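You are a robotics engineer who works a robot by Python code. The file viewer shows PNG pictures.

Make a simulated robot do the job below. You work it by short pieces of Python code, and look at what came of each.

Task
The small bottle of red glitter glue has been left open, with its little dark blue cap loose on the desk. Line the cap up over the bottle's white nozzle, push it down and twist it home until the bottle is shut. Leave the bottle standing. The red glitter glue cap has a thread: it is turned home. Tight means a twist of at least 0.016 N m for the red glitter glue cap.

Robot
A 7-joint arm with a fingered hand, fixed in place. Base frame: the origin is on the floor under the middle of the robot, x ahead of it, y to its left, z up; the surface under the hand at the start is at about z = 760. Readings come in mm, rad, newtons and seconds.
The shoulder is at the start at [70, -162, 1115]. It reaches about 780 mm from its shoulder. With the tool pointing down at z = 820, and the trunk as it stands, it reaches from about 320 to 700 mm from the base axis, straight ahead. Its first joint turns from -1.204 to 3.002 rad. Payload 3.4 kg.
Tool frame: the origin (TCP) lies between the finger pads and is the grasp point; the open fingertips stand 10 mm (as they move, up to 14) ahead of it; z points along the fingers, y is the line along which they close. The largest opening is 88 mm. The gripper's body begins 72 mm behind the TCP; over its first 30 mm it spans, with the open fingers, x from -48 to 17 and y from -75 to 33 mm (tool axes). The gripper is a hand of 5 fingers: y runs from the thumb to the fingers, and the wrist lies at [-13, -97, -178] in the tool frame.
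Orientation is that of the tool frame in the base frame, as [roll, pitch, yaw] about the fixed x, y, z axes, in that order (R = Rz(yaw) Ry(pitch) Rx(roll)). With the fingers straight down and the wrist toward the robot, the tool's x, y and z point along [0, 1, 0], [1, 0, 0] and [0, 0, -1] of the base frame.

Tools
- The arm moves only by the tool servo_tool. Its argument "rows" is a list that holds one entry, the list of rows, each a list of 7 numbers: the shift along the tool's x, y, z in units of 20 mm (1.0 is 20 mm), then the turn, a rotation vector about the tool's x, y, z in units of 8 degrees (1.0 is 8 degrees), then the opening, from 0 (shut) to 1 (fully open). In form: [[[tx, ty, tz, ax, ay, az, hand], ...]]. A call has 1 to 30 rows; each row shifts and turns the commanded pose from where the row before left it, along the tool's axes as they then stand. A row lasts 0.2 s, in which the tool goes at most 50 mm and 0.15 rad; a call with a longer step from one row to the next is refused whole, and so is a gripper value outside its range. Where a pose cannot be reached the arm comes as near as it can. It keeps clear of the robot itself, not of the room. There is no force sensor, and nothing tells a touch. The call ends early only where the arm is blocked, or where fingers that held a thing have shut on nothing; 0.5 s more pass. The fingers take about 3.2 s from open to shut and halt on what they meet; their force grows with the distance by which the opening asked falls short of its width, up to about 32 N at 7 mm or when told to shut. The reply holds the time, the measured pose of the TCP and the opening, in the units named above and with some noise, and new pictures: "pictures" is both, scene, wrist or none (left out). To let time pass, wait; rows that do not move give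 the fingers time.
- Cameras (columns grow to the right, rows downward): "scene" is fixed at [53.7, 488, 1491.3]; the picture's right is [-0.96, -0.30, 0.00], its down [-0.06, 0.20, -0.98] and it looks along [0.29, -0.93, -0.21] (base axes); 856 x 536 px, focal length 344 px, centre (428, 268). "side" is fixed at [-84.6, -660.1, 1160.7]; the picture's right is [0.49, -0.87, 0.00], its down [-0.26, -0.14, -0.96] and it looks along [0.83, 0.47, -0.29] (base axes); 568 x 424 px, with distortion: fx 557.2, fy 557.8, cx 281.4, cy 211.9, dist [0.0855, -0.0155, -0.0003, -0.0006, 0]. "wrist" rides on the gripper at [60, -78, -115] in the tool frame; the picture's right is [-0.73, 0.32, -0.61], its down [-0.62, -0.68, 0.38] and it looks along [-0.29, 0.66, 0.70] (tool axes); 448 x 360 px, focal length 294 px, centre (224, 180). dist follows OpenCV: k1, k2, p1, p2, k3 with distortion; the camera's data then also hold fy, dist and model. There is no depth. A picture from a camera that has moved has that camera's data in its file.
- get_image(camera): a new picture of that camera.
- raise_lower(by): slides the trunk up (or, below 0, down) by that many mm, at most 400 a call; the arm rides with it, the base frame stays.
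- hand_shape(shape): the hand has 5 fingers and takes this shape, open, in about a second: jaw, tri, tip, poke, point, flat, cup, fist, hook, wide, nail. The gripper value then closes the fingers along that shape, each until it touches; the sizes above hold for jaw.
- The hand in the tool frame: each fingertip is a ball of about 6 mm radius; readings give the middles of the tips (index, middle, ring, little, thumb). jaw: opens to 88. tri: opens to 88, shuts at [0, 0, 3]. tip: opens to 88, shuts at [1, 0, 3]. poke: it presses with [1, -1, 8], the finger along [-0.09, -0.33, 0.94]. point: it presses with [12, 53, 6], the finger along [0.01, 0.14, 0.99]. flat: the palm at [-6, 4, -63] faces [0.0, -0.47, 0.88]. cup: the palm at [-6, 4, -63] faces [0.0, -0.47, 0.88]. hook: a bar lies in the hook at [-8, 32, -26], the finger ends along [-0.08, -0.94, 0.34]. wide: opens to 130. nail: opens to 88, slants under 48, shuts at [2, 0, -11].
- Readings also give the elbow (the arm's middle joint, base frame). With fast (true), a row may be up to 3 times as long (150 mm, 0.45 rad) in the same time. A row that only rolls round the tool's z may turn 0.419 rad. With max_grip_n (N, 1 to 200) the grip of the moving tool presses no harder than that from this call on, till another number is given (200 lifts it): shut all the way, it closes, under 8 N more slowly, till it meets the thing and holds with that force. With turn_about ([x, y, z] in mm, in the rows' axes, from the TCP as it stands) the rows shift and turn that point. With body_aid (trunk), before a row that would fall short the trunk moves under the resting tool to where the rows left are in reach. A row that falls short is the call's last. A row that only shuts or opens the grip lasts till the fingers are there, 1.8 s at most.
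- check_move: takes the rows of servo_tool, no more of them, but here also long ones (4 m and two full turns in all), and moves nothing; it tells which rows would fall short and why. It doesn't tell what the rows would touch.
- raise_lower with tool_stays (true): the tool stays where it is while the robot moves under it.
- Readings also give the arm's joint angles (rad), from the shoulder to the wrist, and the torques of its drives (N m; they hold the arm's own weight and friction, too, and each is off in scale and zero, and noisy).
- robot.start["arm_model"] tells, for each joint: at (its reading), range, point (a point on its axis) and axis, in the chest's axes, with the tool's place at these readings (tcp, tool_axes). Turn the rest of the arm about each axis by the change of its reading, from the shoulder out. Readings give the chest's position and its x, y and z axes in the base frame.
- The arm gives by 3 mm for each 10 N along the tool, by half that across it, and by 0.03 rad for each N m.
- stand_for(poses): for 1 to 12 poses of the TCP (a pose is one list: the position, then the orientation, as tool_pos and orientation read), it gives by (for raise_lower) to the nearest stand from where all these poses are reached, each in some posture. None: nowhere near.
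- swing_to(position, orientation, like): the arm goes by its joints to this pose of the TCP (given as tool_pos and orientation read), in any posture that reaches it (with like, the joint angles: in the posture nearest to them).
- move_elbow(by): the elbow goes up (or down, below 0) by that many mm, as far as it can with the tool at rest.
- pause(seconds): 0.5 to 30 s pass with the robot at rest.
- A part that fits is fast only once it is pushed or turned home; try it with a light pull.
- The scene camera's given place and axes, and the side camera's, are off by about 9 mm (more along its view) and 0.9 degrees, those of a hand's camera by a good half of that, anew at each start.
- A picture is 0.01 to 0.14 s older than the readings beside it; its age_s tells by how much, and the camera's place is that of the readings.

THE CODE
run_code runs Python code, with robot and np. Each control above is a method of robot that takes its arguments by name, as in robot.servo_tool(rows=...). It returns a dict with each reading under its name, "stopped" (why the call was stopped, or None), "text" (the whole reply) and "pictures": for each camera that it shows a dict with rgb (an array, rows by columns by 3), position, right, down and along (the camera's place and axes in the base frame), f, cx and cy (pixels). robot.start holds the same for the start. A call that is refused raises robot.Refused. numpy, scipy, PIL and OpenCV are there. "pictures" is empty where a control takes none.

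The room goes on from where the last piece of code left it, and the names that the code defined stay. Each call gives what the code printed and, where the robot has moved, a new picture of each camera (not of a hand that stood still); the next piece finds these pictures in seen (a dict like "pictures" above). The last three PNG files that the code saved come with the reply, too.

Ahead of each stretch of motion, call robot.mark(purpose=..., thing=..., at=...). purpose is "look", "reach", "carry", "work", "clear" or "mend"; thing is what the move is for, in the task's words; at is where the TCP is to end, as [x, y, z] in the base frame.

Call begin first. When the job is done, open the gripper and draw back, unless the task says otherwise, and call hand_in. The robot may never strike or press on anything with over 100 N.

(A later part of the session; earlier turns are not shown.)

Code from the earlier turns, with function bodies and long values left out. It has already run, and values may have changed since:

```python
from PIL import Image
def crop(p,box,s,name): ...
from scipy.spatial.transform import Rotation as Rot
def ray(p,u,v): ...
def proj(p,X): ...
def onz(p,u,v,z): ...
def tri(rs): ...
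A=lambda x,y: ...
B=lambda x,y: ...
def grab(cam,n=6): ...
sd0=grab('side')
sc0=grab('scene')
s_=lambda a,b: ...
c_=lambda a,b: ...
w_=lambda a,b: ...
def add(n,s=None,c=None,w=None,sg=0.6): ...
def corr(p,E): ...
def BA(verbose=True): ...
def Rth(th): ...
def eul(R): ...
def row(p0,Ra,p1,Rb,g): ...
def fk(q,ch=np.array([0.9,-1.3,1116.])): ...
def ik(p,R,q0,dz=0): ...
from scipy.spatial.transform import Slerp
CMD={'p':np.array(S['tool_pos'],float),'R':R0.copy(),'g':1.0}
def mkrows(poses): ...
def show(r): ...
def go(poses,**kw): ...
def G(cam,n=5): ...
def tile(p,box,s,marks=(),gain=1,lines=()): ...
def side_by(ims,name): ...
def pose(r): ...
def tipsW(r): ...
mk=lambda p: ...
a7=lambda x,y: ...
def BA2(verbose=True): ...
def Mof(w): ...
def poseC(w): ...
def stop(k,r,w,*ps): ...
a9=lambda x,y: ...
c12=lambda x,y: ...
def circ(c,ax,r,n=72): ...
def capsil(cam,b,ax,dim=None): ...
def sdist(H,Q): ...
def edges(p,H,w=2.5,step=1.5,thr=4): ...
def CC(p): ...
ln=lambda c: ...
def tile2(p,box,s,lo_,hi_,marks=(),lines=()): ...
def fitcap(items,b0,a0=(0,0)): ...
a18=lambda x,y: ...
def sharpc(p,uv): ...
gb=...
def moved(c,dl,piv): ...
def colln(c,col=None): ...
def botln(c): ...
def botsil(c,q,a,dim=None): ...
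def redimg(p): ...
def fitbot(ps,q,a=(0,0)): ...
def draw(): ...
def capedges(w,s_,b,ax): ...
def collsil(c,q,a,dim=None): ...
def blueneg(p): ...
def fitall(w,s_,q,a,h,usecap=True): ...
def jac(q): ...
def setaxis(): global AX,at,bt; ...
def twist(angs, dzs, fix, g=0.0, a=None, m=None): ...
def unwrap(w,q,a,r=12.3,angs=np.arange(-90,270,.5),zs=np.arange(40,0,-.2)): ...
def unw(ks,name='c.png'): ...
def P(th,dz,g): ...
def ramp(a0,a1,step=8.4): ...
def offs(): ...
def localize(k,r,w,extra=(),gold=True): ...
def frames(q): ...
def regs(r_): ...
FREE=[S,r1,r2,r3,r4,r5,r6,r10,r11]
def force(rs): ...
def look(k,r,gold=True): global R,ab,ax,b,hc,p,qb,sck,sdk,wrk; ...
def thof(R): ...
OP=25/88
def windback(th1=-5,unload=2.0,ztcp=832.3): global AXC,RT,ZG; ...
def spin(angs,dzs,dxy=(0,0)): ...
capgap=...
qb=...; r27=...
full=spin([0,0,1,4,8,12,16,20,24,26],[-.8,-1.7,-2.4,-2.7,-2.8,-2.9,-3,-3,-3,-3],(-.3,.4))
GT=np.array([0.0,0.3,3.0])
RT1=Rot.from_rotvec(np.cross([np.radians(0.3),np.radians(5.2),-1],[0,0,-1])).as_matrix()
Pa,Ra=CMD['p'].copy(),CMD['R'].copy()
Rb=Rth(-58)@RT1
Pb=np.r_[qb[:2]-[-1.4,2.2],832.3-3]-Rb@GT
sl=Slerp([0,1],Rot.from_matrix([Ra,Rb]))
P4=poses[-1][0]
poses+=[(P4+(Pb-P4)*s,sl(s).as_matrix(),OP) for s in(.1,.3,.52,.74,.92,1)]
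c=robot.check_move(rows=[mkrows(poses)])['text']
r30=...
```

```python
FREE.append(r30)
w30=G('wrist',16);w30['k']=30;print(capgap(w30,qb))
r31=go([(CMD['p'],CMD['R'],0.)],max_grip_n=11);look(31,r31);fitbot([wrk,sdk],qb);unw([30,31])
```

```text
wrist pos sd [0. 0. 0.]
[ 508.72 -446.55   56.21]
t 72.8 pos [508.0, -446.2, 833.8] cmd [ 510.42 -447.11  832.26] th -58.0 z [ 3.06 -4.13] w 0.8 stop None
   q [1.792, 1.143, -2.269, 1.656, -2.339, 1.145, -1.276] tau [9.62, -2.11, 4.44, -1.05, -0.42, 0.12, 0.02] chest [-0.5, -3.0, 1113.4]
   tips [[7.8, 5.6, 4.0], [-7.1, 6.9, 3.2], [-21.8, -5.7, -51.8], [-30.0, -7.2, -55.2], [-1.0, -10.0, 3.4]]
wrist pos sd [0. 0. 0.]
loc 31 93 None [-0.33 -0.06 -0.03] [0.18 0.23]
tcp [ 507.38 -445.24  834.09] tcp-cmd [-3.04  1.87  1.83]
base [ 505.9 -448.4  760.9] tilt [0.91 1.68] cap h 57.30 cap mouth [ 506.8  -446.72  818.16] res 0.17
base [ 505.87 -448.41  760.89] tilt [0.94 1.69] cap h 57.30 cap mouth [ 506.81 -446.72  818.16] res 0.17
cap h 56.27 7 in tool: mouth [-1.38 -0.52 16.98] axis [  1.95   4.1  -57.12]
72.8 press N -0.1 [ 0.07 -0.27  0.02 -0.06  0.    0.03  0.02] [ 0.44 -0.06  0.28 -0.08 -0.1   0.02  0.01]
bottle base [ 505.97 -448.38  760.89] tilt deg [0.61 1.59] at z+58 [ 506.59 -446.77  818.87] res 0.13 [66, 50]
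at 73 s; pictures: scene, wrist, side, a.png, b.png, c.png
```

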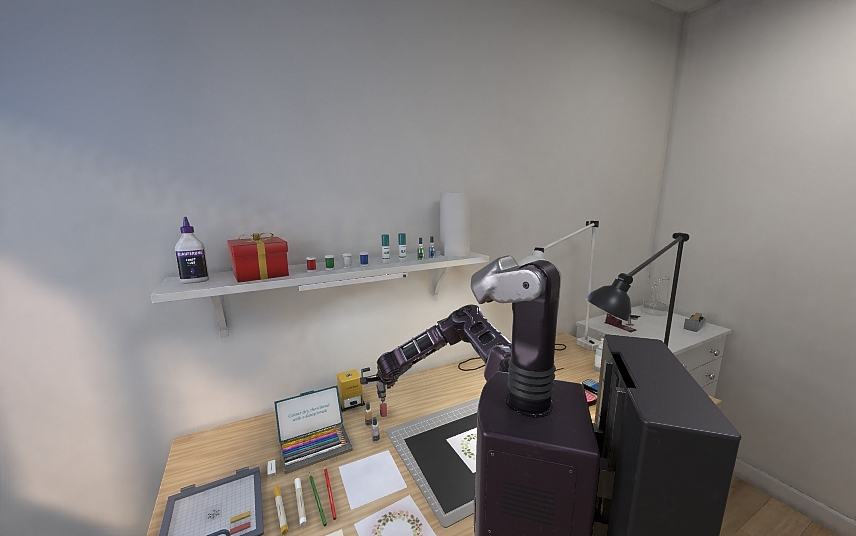

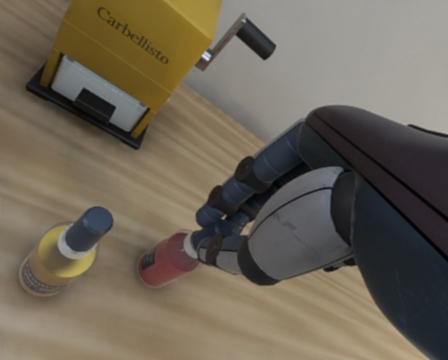

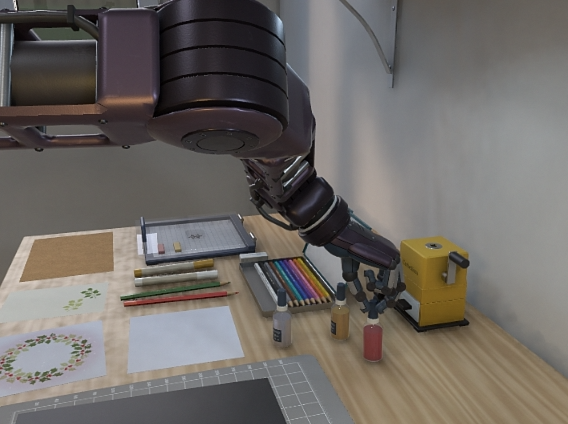

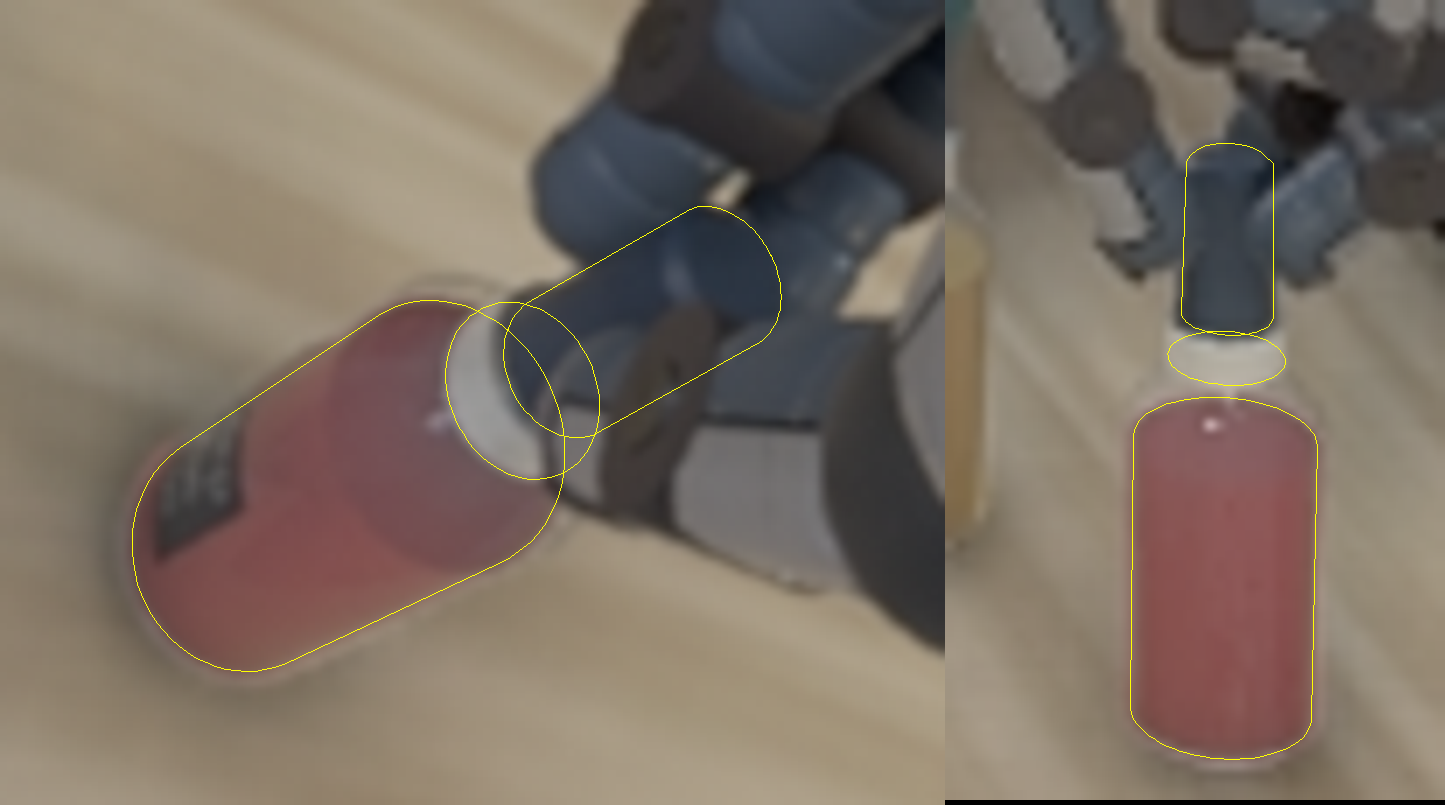

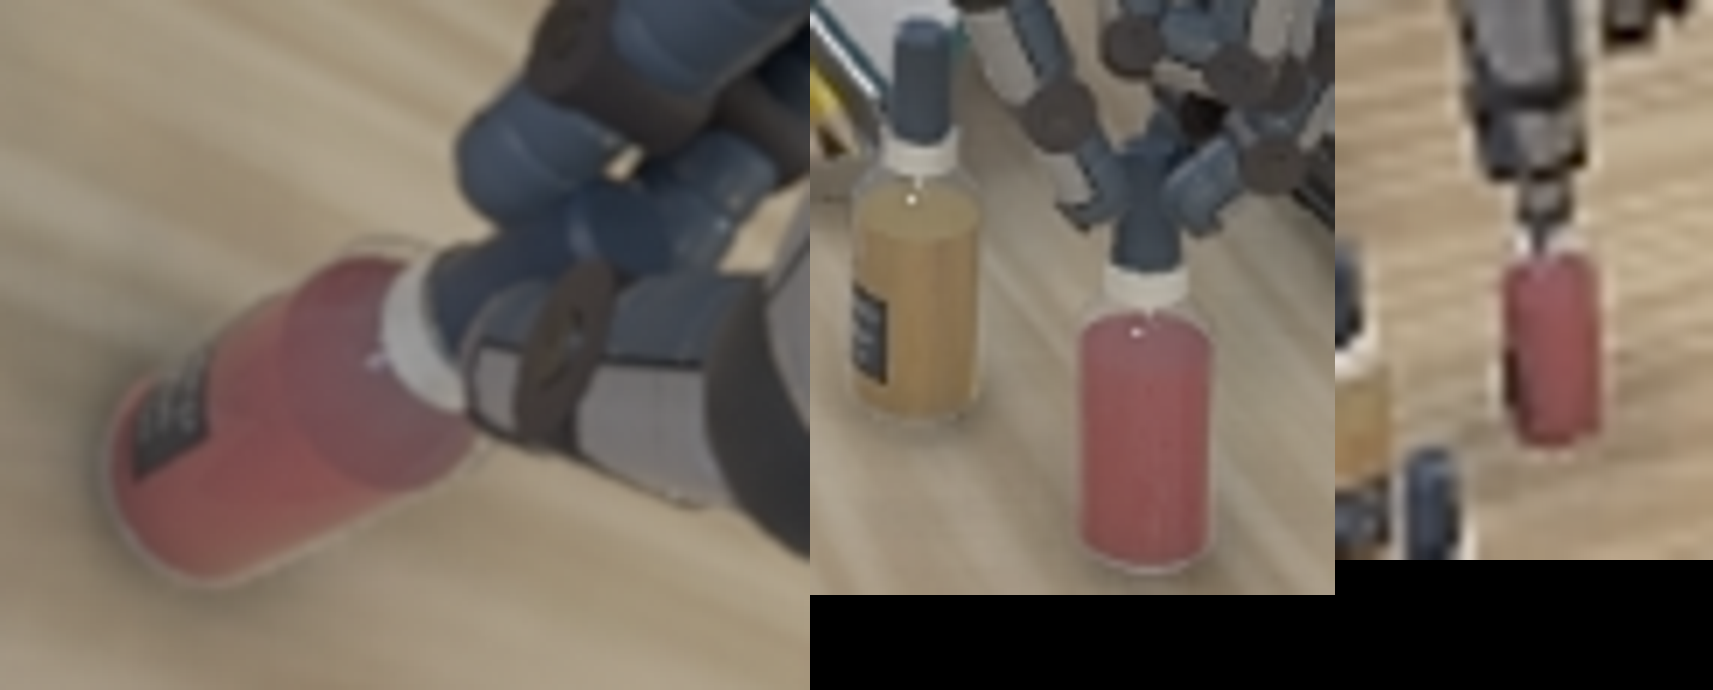

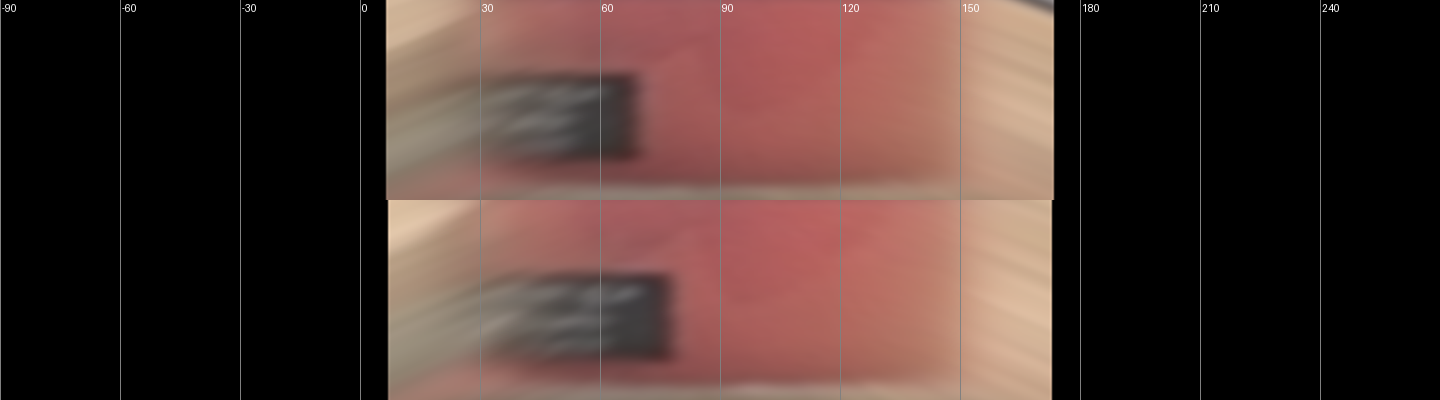

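```python
BIASA=np.radians([.2,0,0]);a_,m_=setaxis()
angs=[0,0,0,1,5,11,18,25,31,34]
full=twist(angs,[-1.2,-2.8,-4.6,-5.8,-6.3,-6.5,-6.7,-6.9,-7,-7],[.5,.9]+[1]*8,0.,a_,m_)
full=[(q+np.array([-1.0,-.6,0])*min(1,(i+1)/5),Rb,g) for i,(q,Rb,g) in enumerate(full)]
c=robot.check_move(rows=[mkrows(full)])['text'];print(c)
if c.startswith('every row'):
    robot.mark(purpose='work',thing='dark blue cap: twist it tight',at=[float(v) for v in full[-1][0]])
    r32=go(full);look(32,r32);fitbot([wrk,sdk],qb);unw([8,31,32])
```

```text
every row is in reach
fingertips at the last pose, as now bent (base frame): [[516.0, -455.0, 824.0], [501.0, -457.0, 825.0], [486.0, -439.0, 877.0], [477.0, -437.0, 881.0], [507.0, -440.0, 824.0]]
t 75.2 pos [506.9, -449.7, 830.2] cmd [ 508.81 -450.24  825.3 ] th -91.9 z [ 2.16 -4.34] w 1.5 stop None
   q [1.716, 0.953, -2.225, 1.422, -2.059, 1.414, -0.899] tau [7.44, -1.14, 1.71, -0.63, 0.57, -0.1, -0.08] chest [-0.0, -1.1, 1112.7]
   tips [[6.7, 3.6, 3.5], [-7.6, 8.2, 3.2], [-21.6, -3.7, -55.0], [-31.4, -5.1, -59.3], [-2.6, -8.0, 1.6]]
wrist pos sd [0. 0. 0.]
loc 32 99 None [-0.18 -0.18  0.08] [0.14 0.04]
tcp [ 506.45 -448.72  830.16] tcp-cmd [-2.36  1.52  4.85]
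base [ 505.69 -450.01  760.24] tilt [-0.05  0.29] cap h 57.30 cap mouth [ 505.64 -449.71  817.54] res 0.17
base [ 505.69 -450.    760.26] tilt [-0.04  0.29] cap h 57.30 cap mouth [ 505.66 -449.71  817.56] res 0.19
cap h 56.21 7 in tool: mouth [-1.31 -0.02 13.68] axis [  2.25   4.06 -57.11]
75.2 press N 9.2 [-3.89 -0.17 -2.17  0.77  0.97 -0.32 -0.09] [ 0.44 -0.04  0.19 -0.1  -0.09  0.05  0.01]
bottle base [ 505.73 -450.06  760.22] tilt deg [-0.17  0.52] at z+58 [ 505.57 -449.53  818.22] res 0.19 [72, 50]
at 75 s; pictures: scene, wrist, side, a.png, b.png, c.png
```

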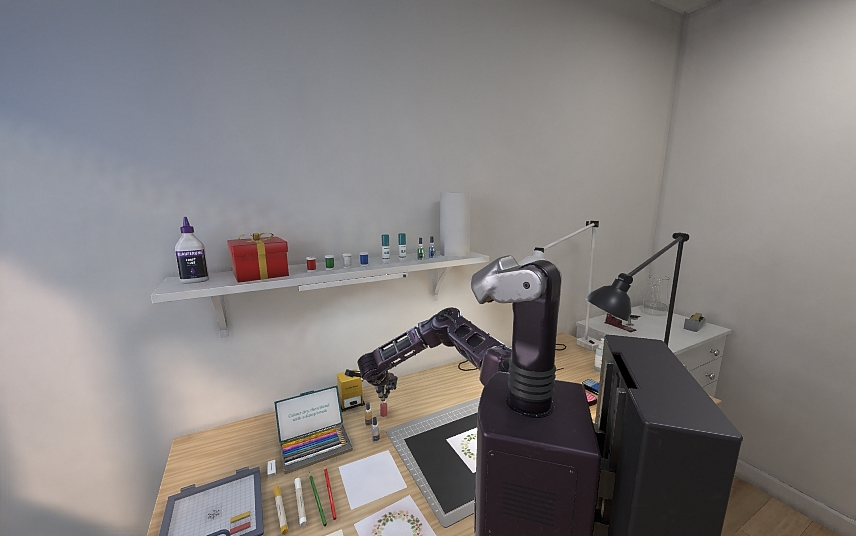

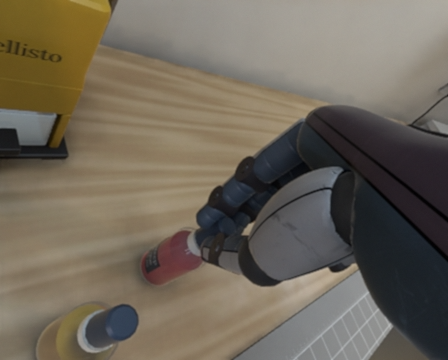

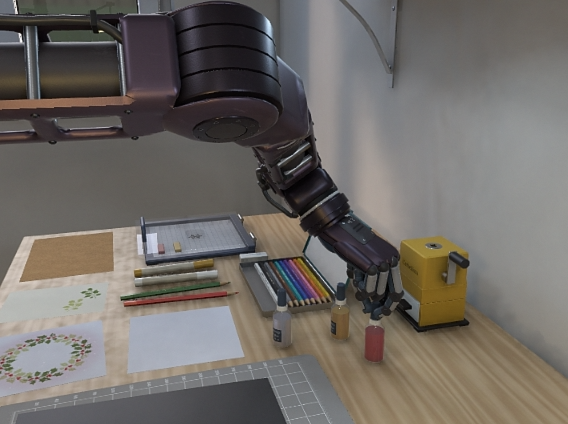

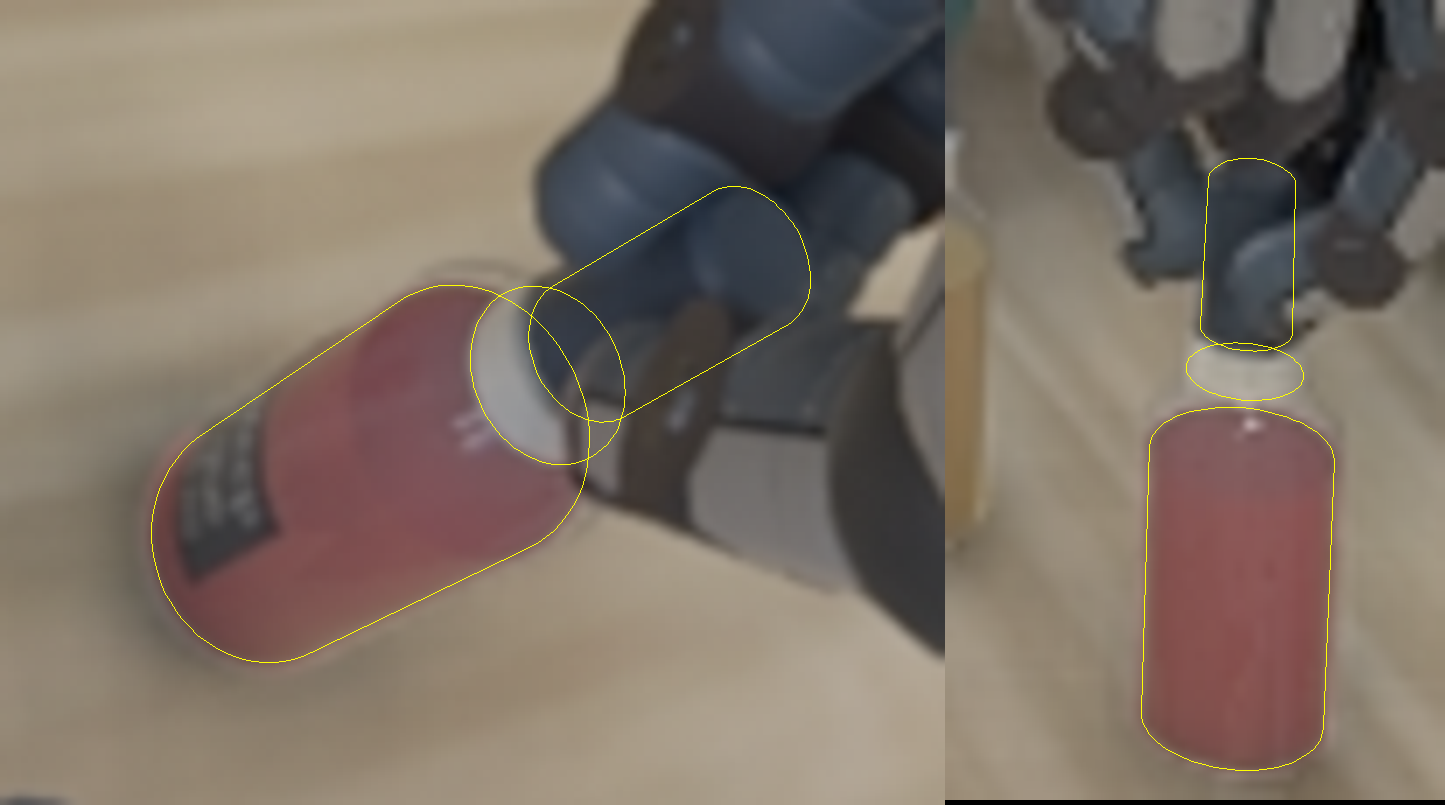

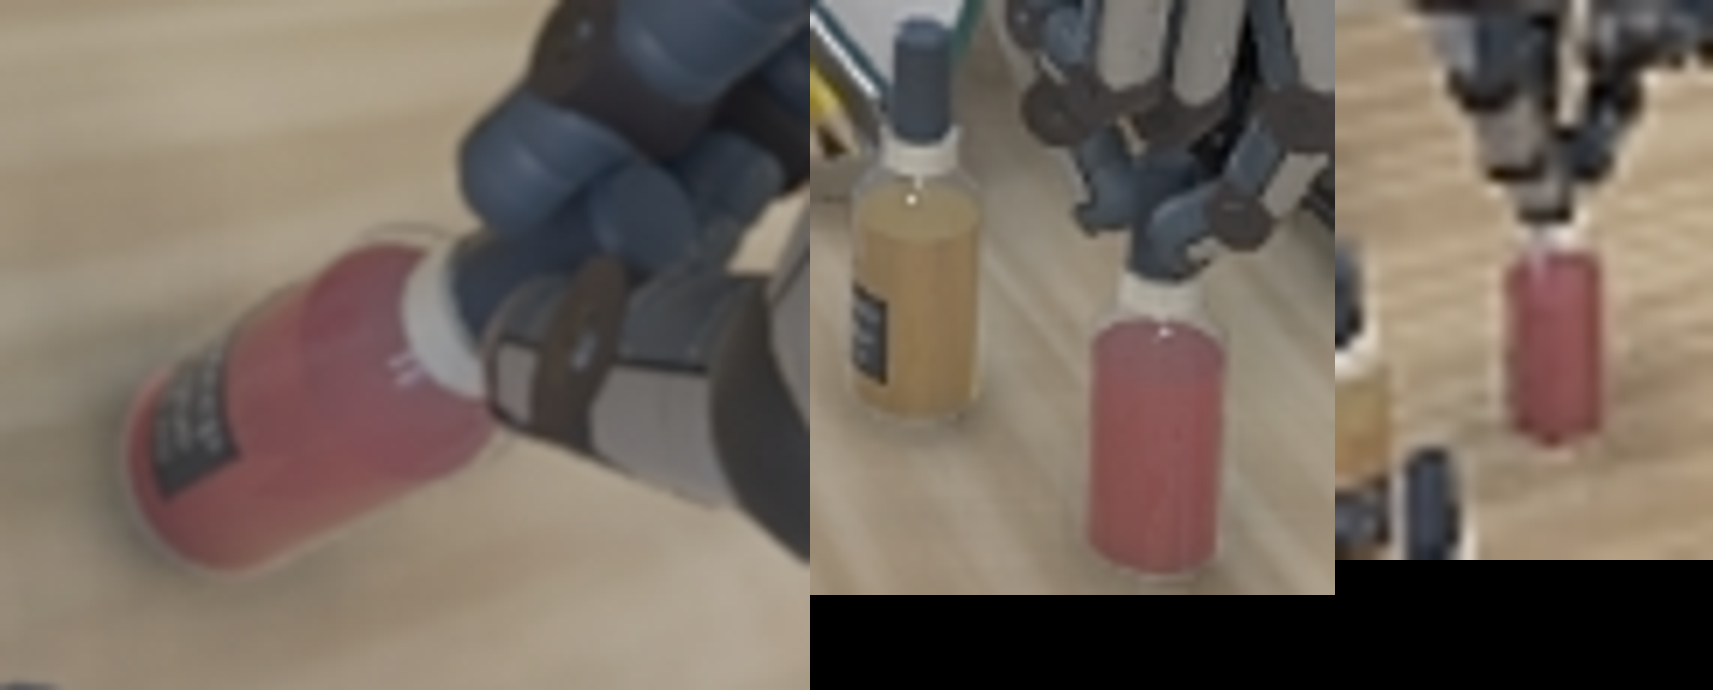

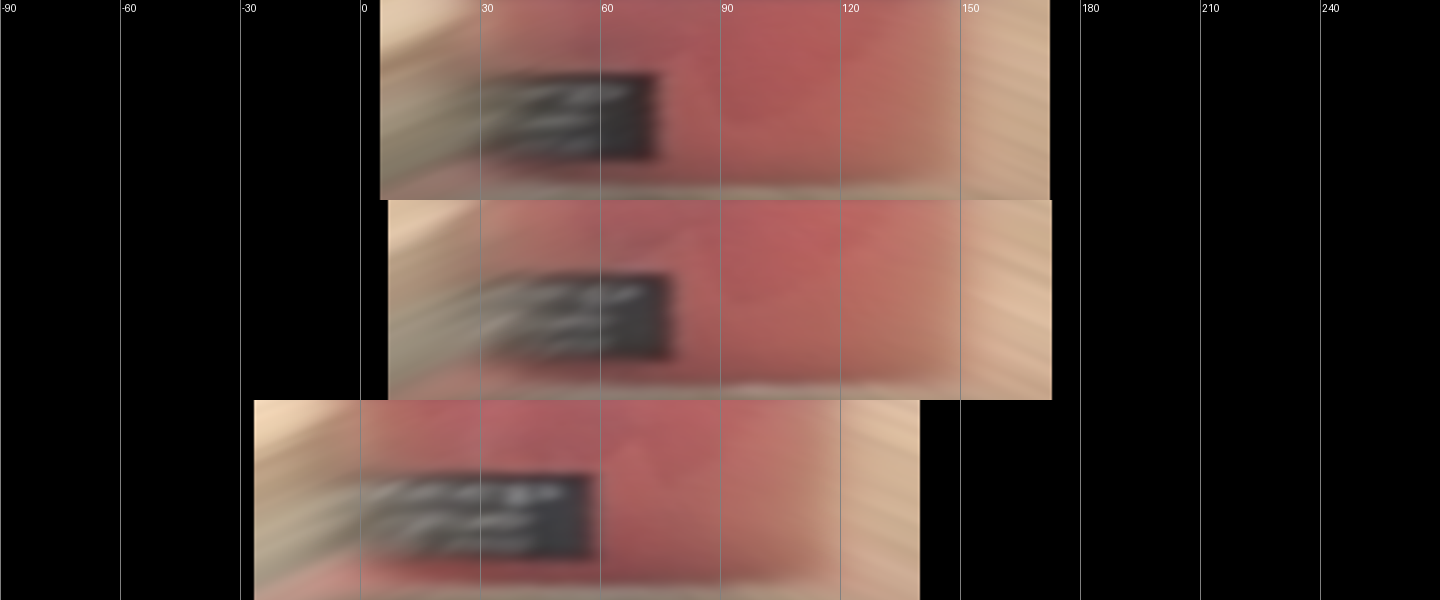

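```python
Pa,Ra=CMD['p'].copy(),CMD['R'].copy();Rb=Rth(-62);sl=Slerp([0,1],Rot.from_matrix([Ra,Rb]))
g1=32/88
poses=[(Pa+[0,0,z],Ra,g1) for z in(.8,1.8,2.8,3.8,6)]
for dx,dy,dz,s,g in[(0,0,14,.04,36),(0,0,30,.14,42),(-4,1,54,.32,52),(-15,5,80,.54,64),(-32,11,100,.76,76),(-48,17,111,.93,88),(-55,20,115,1,88)]:
    poses.append((Pa+[dx,dy,dz],sl(s).as_matrix(),g/88))
c=robot.check_move(rows=[mkrows(poses)])['text'];print(c)
if c.startswith('every row'):
    robot.mark(purpose='clear',thing='red glitter glue bottle',at=[float(v) for v in poses[-1][0]])
    r33=go(poses)
    sdk,wrk,sck=G('side'),G('wrist',6),G('scene');localize(33,r33,wrk);qb,ab=fitbot([wrk,sdk],qb)
    side_by([tile(q,(260,270,440,420),5,(),1.2) for q in(sd0,sdk)],'a.png')
    u=proj(CC(wrk),qb+[12,25,40]).astype(int);tile(wrk,(max(0,u[0]-70),max(0,u[1]-60),u[0]+70,min(360,u[1]+60)),7,(),1.2).save('b.png')
    Image.fromarray(np.clip(np.abs(sck['f32']*sc0['f32'].mean()/sck['f32'].mean()-sc0['f32'])*4,0,255).astype(np.uint8)[330:,140:500]).resize((1080,618)).save('c.png')
```

```text
every row is in reach
fingertips at the last pose, as now bent (base frame): [[461.0, -431.0, 938.0], [450.0, -440.0, 939.0], [432.0, -436.0, 997.0], [423.0, -440.0, 1001.0], [447.0, -423.0, 940.0]]
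t 78.9 pos [452.6, -427.5, 943.6] cmd [ 453.81 -430.24  940.3 ] th -62.2 z [-0.01 -0.24] w 82.5 stop None
   q [2.412, 1.258, -2.555, 1.932, -2.066, 1.417, -1.389] tau [7.84, -7.68, 4.78, -1.3, -0.41, 0.03, -0.01] chest [0.6, -3.5, 1111.8]
   tips [[6.7, 48.5, 2.4], [-7.0, 50.3, 2.7], [-22.0, -5.7, -46.9], [-29.0, -6.7, -52.1], [-0.7, -49.9, 1.1]]
wrist pos sd [0. 0. 0.]
loc 33 50 None [-0.47 -0.62  0.  ] [ 0.22 -0.2 ]
bottle base [ 506.07 -450.15  760.45] tilt deg [-0.48  0.3 ] at z+58 [ 505.59 -449.85  818.45] res 0.19 [45, 50]
at 79 s; pictures: scene, wrist, side, a.png, b.png, c.png
```

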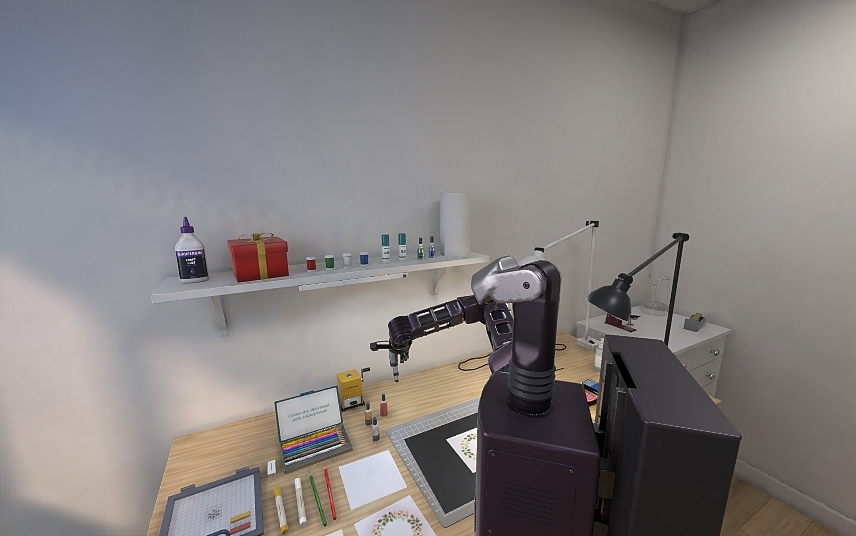

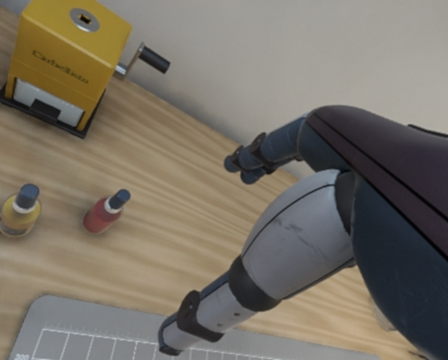

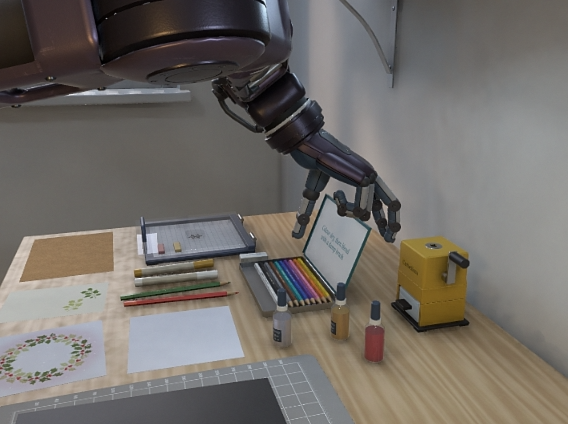

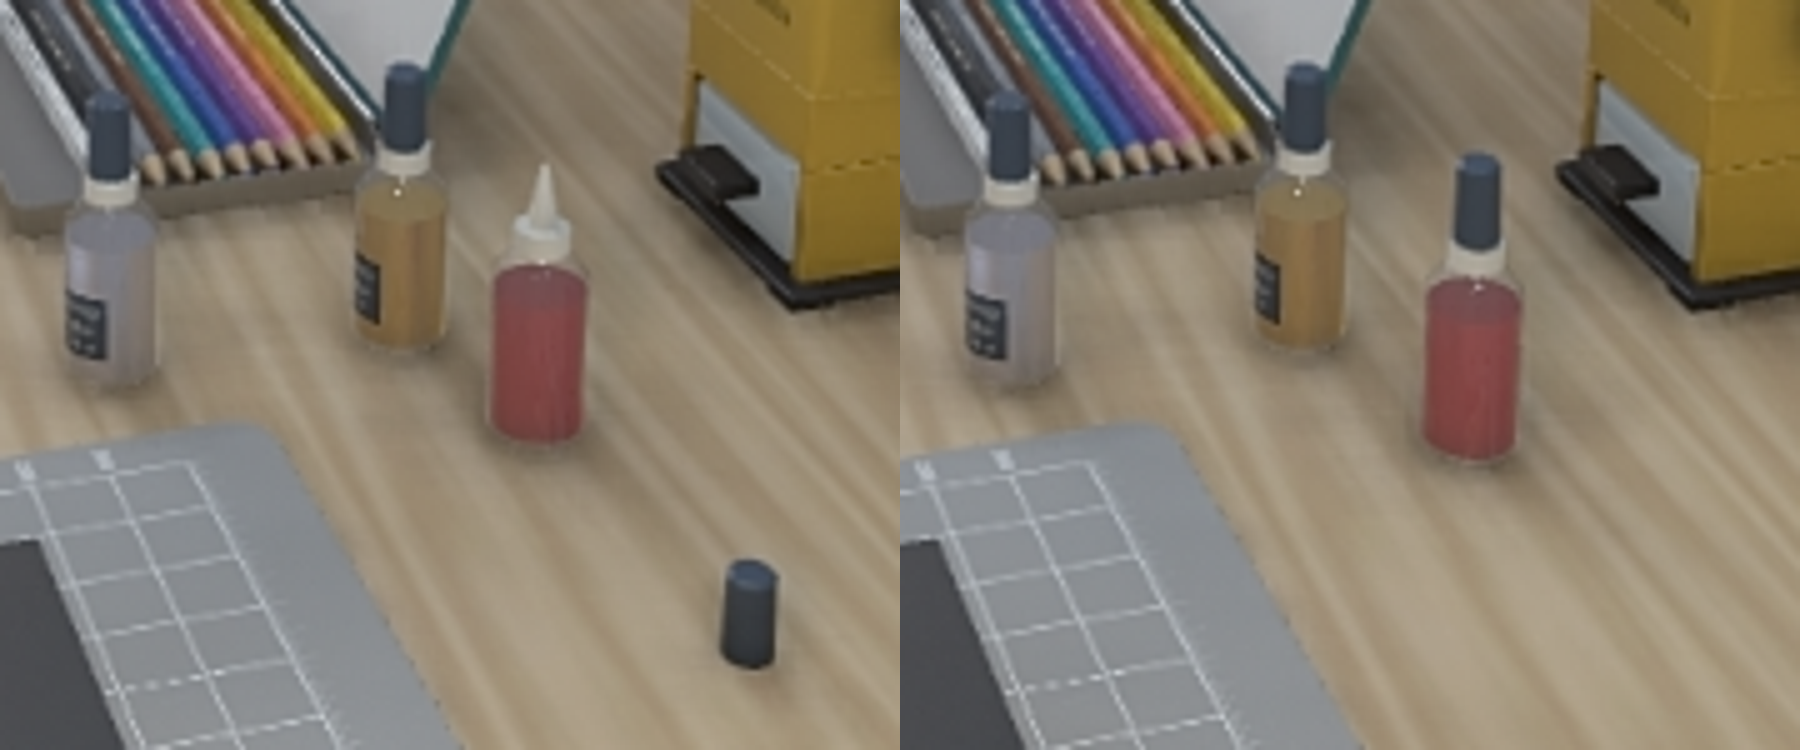

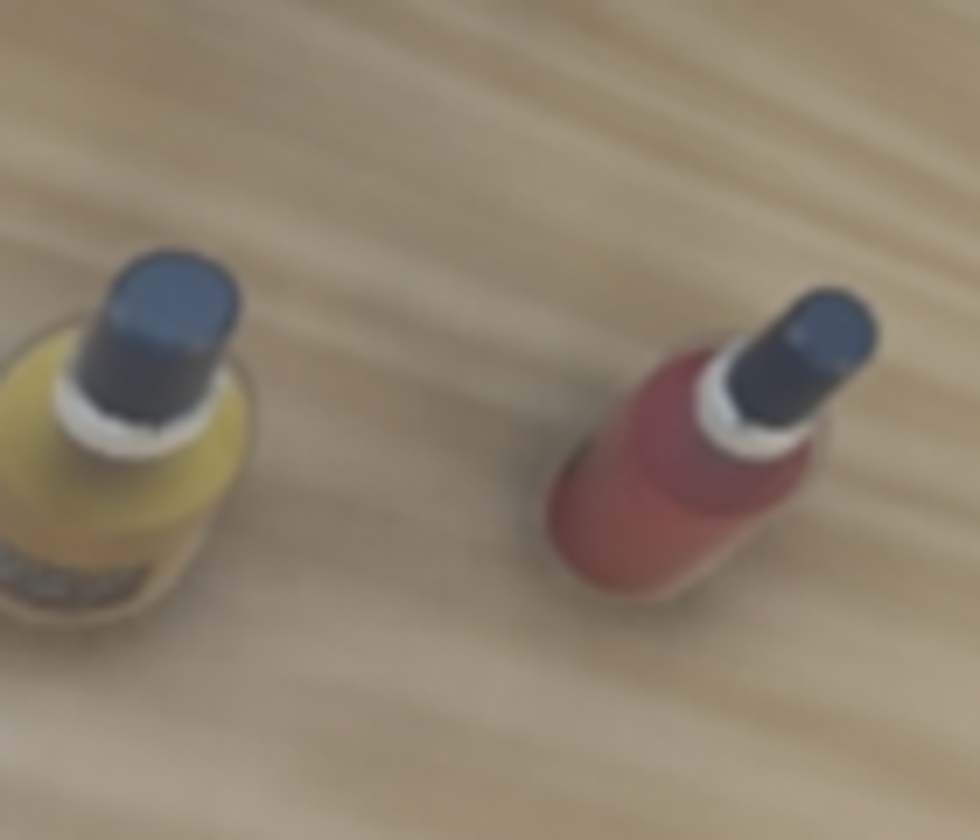

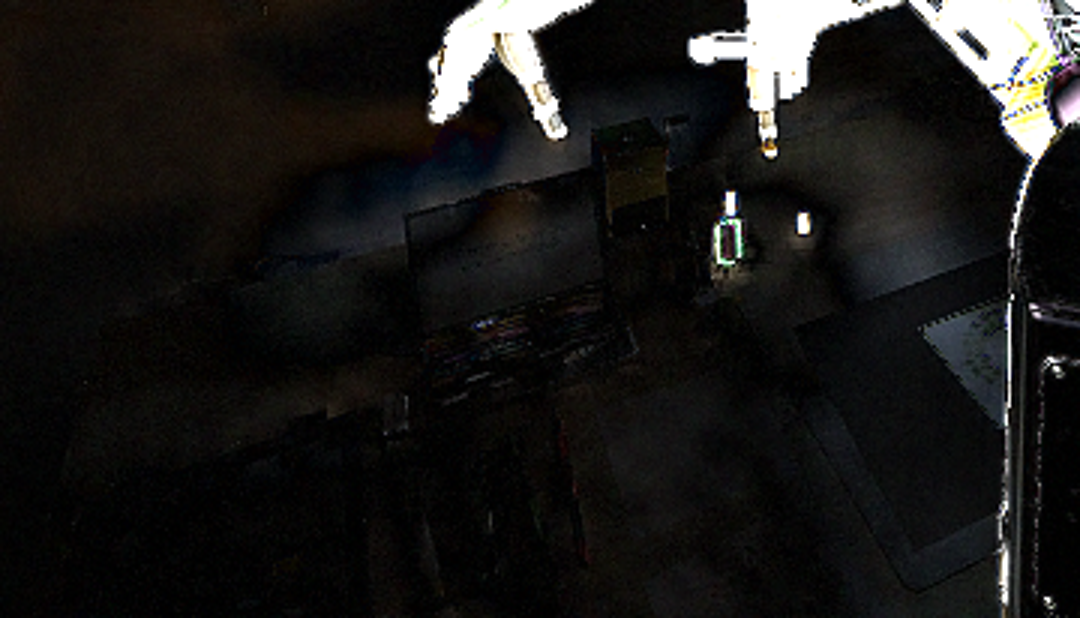

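Request:
hand_in()

```text
Handed in.
```

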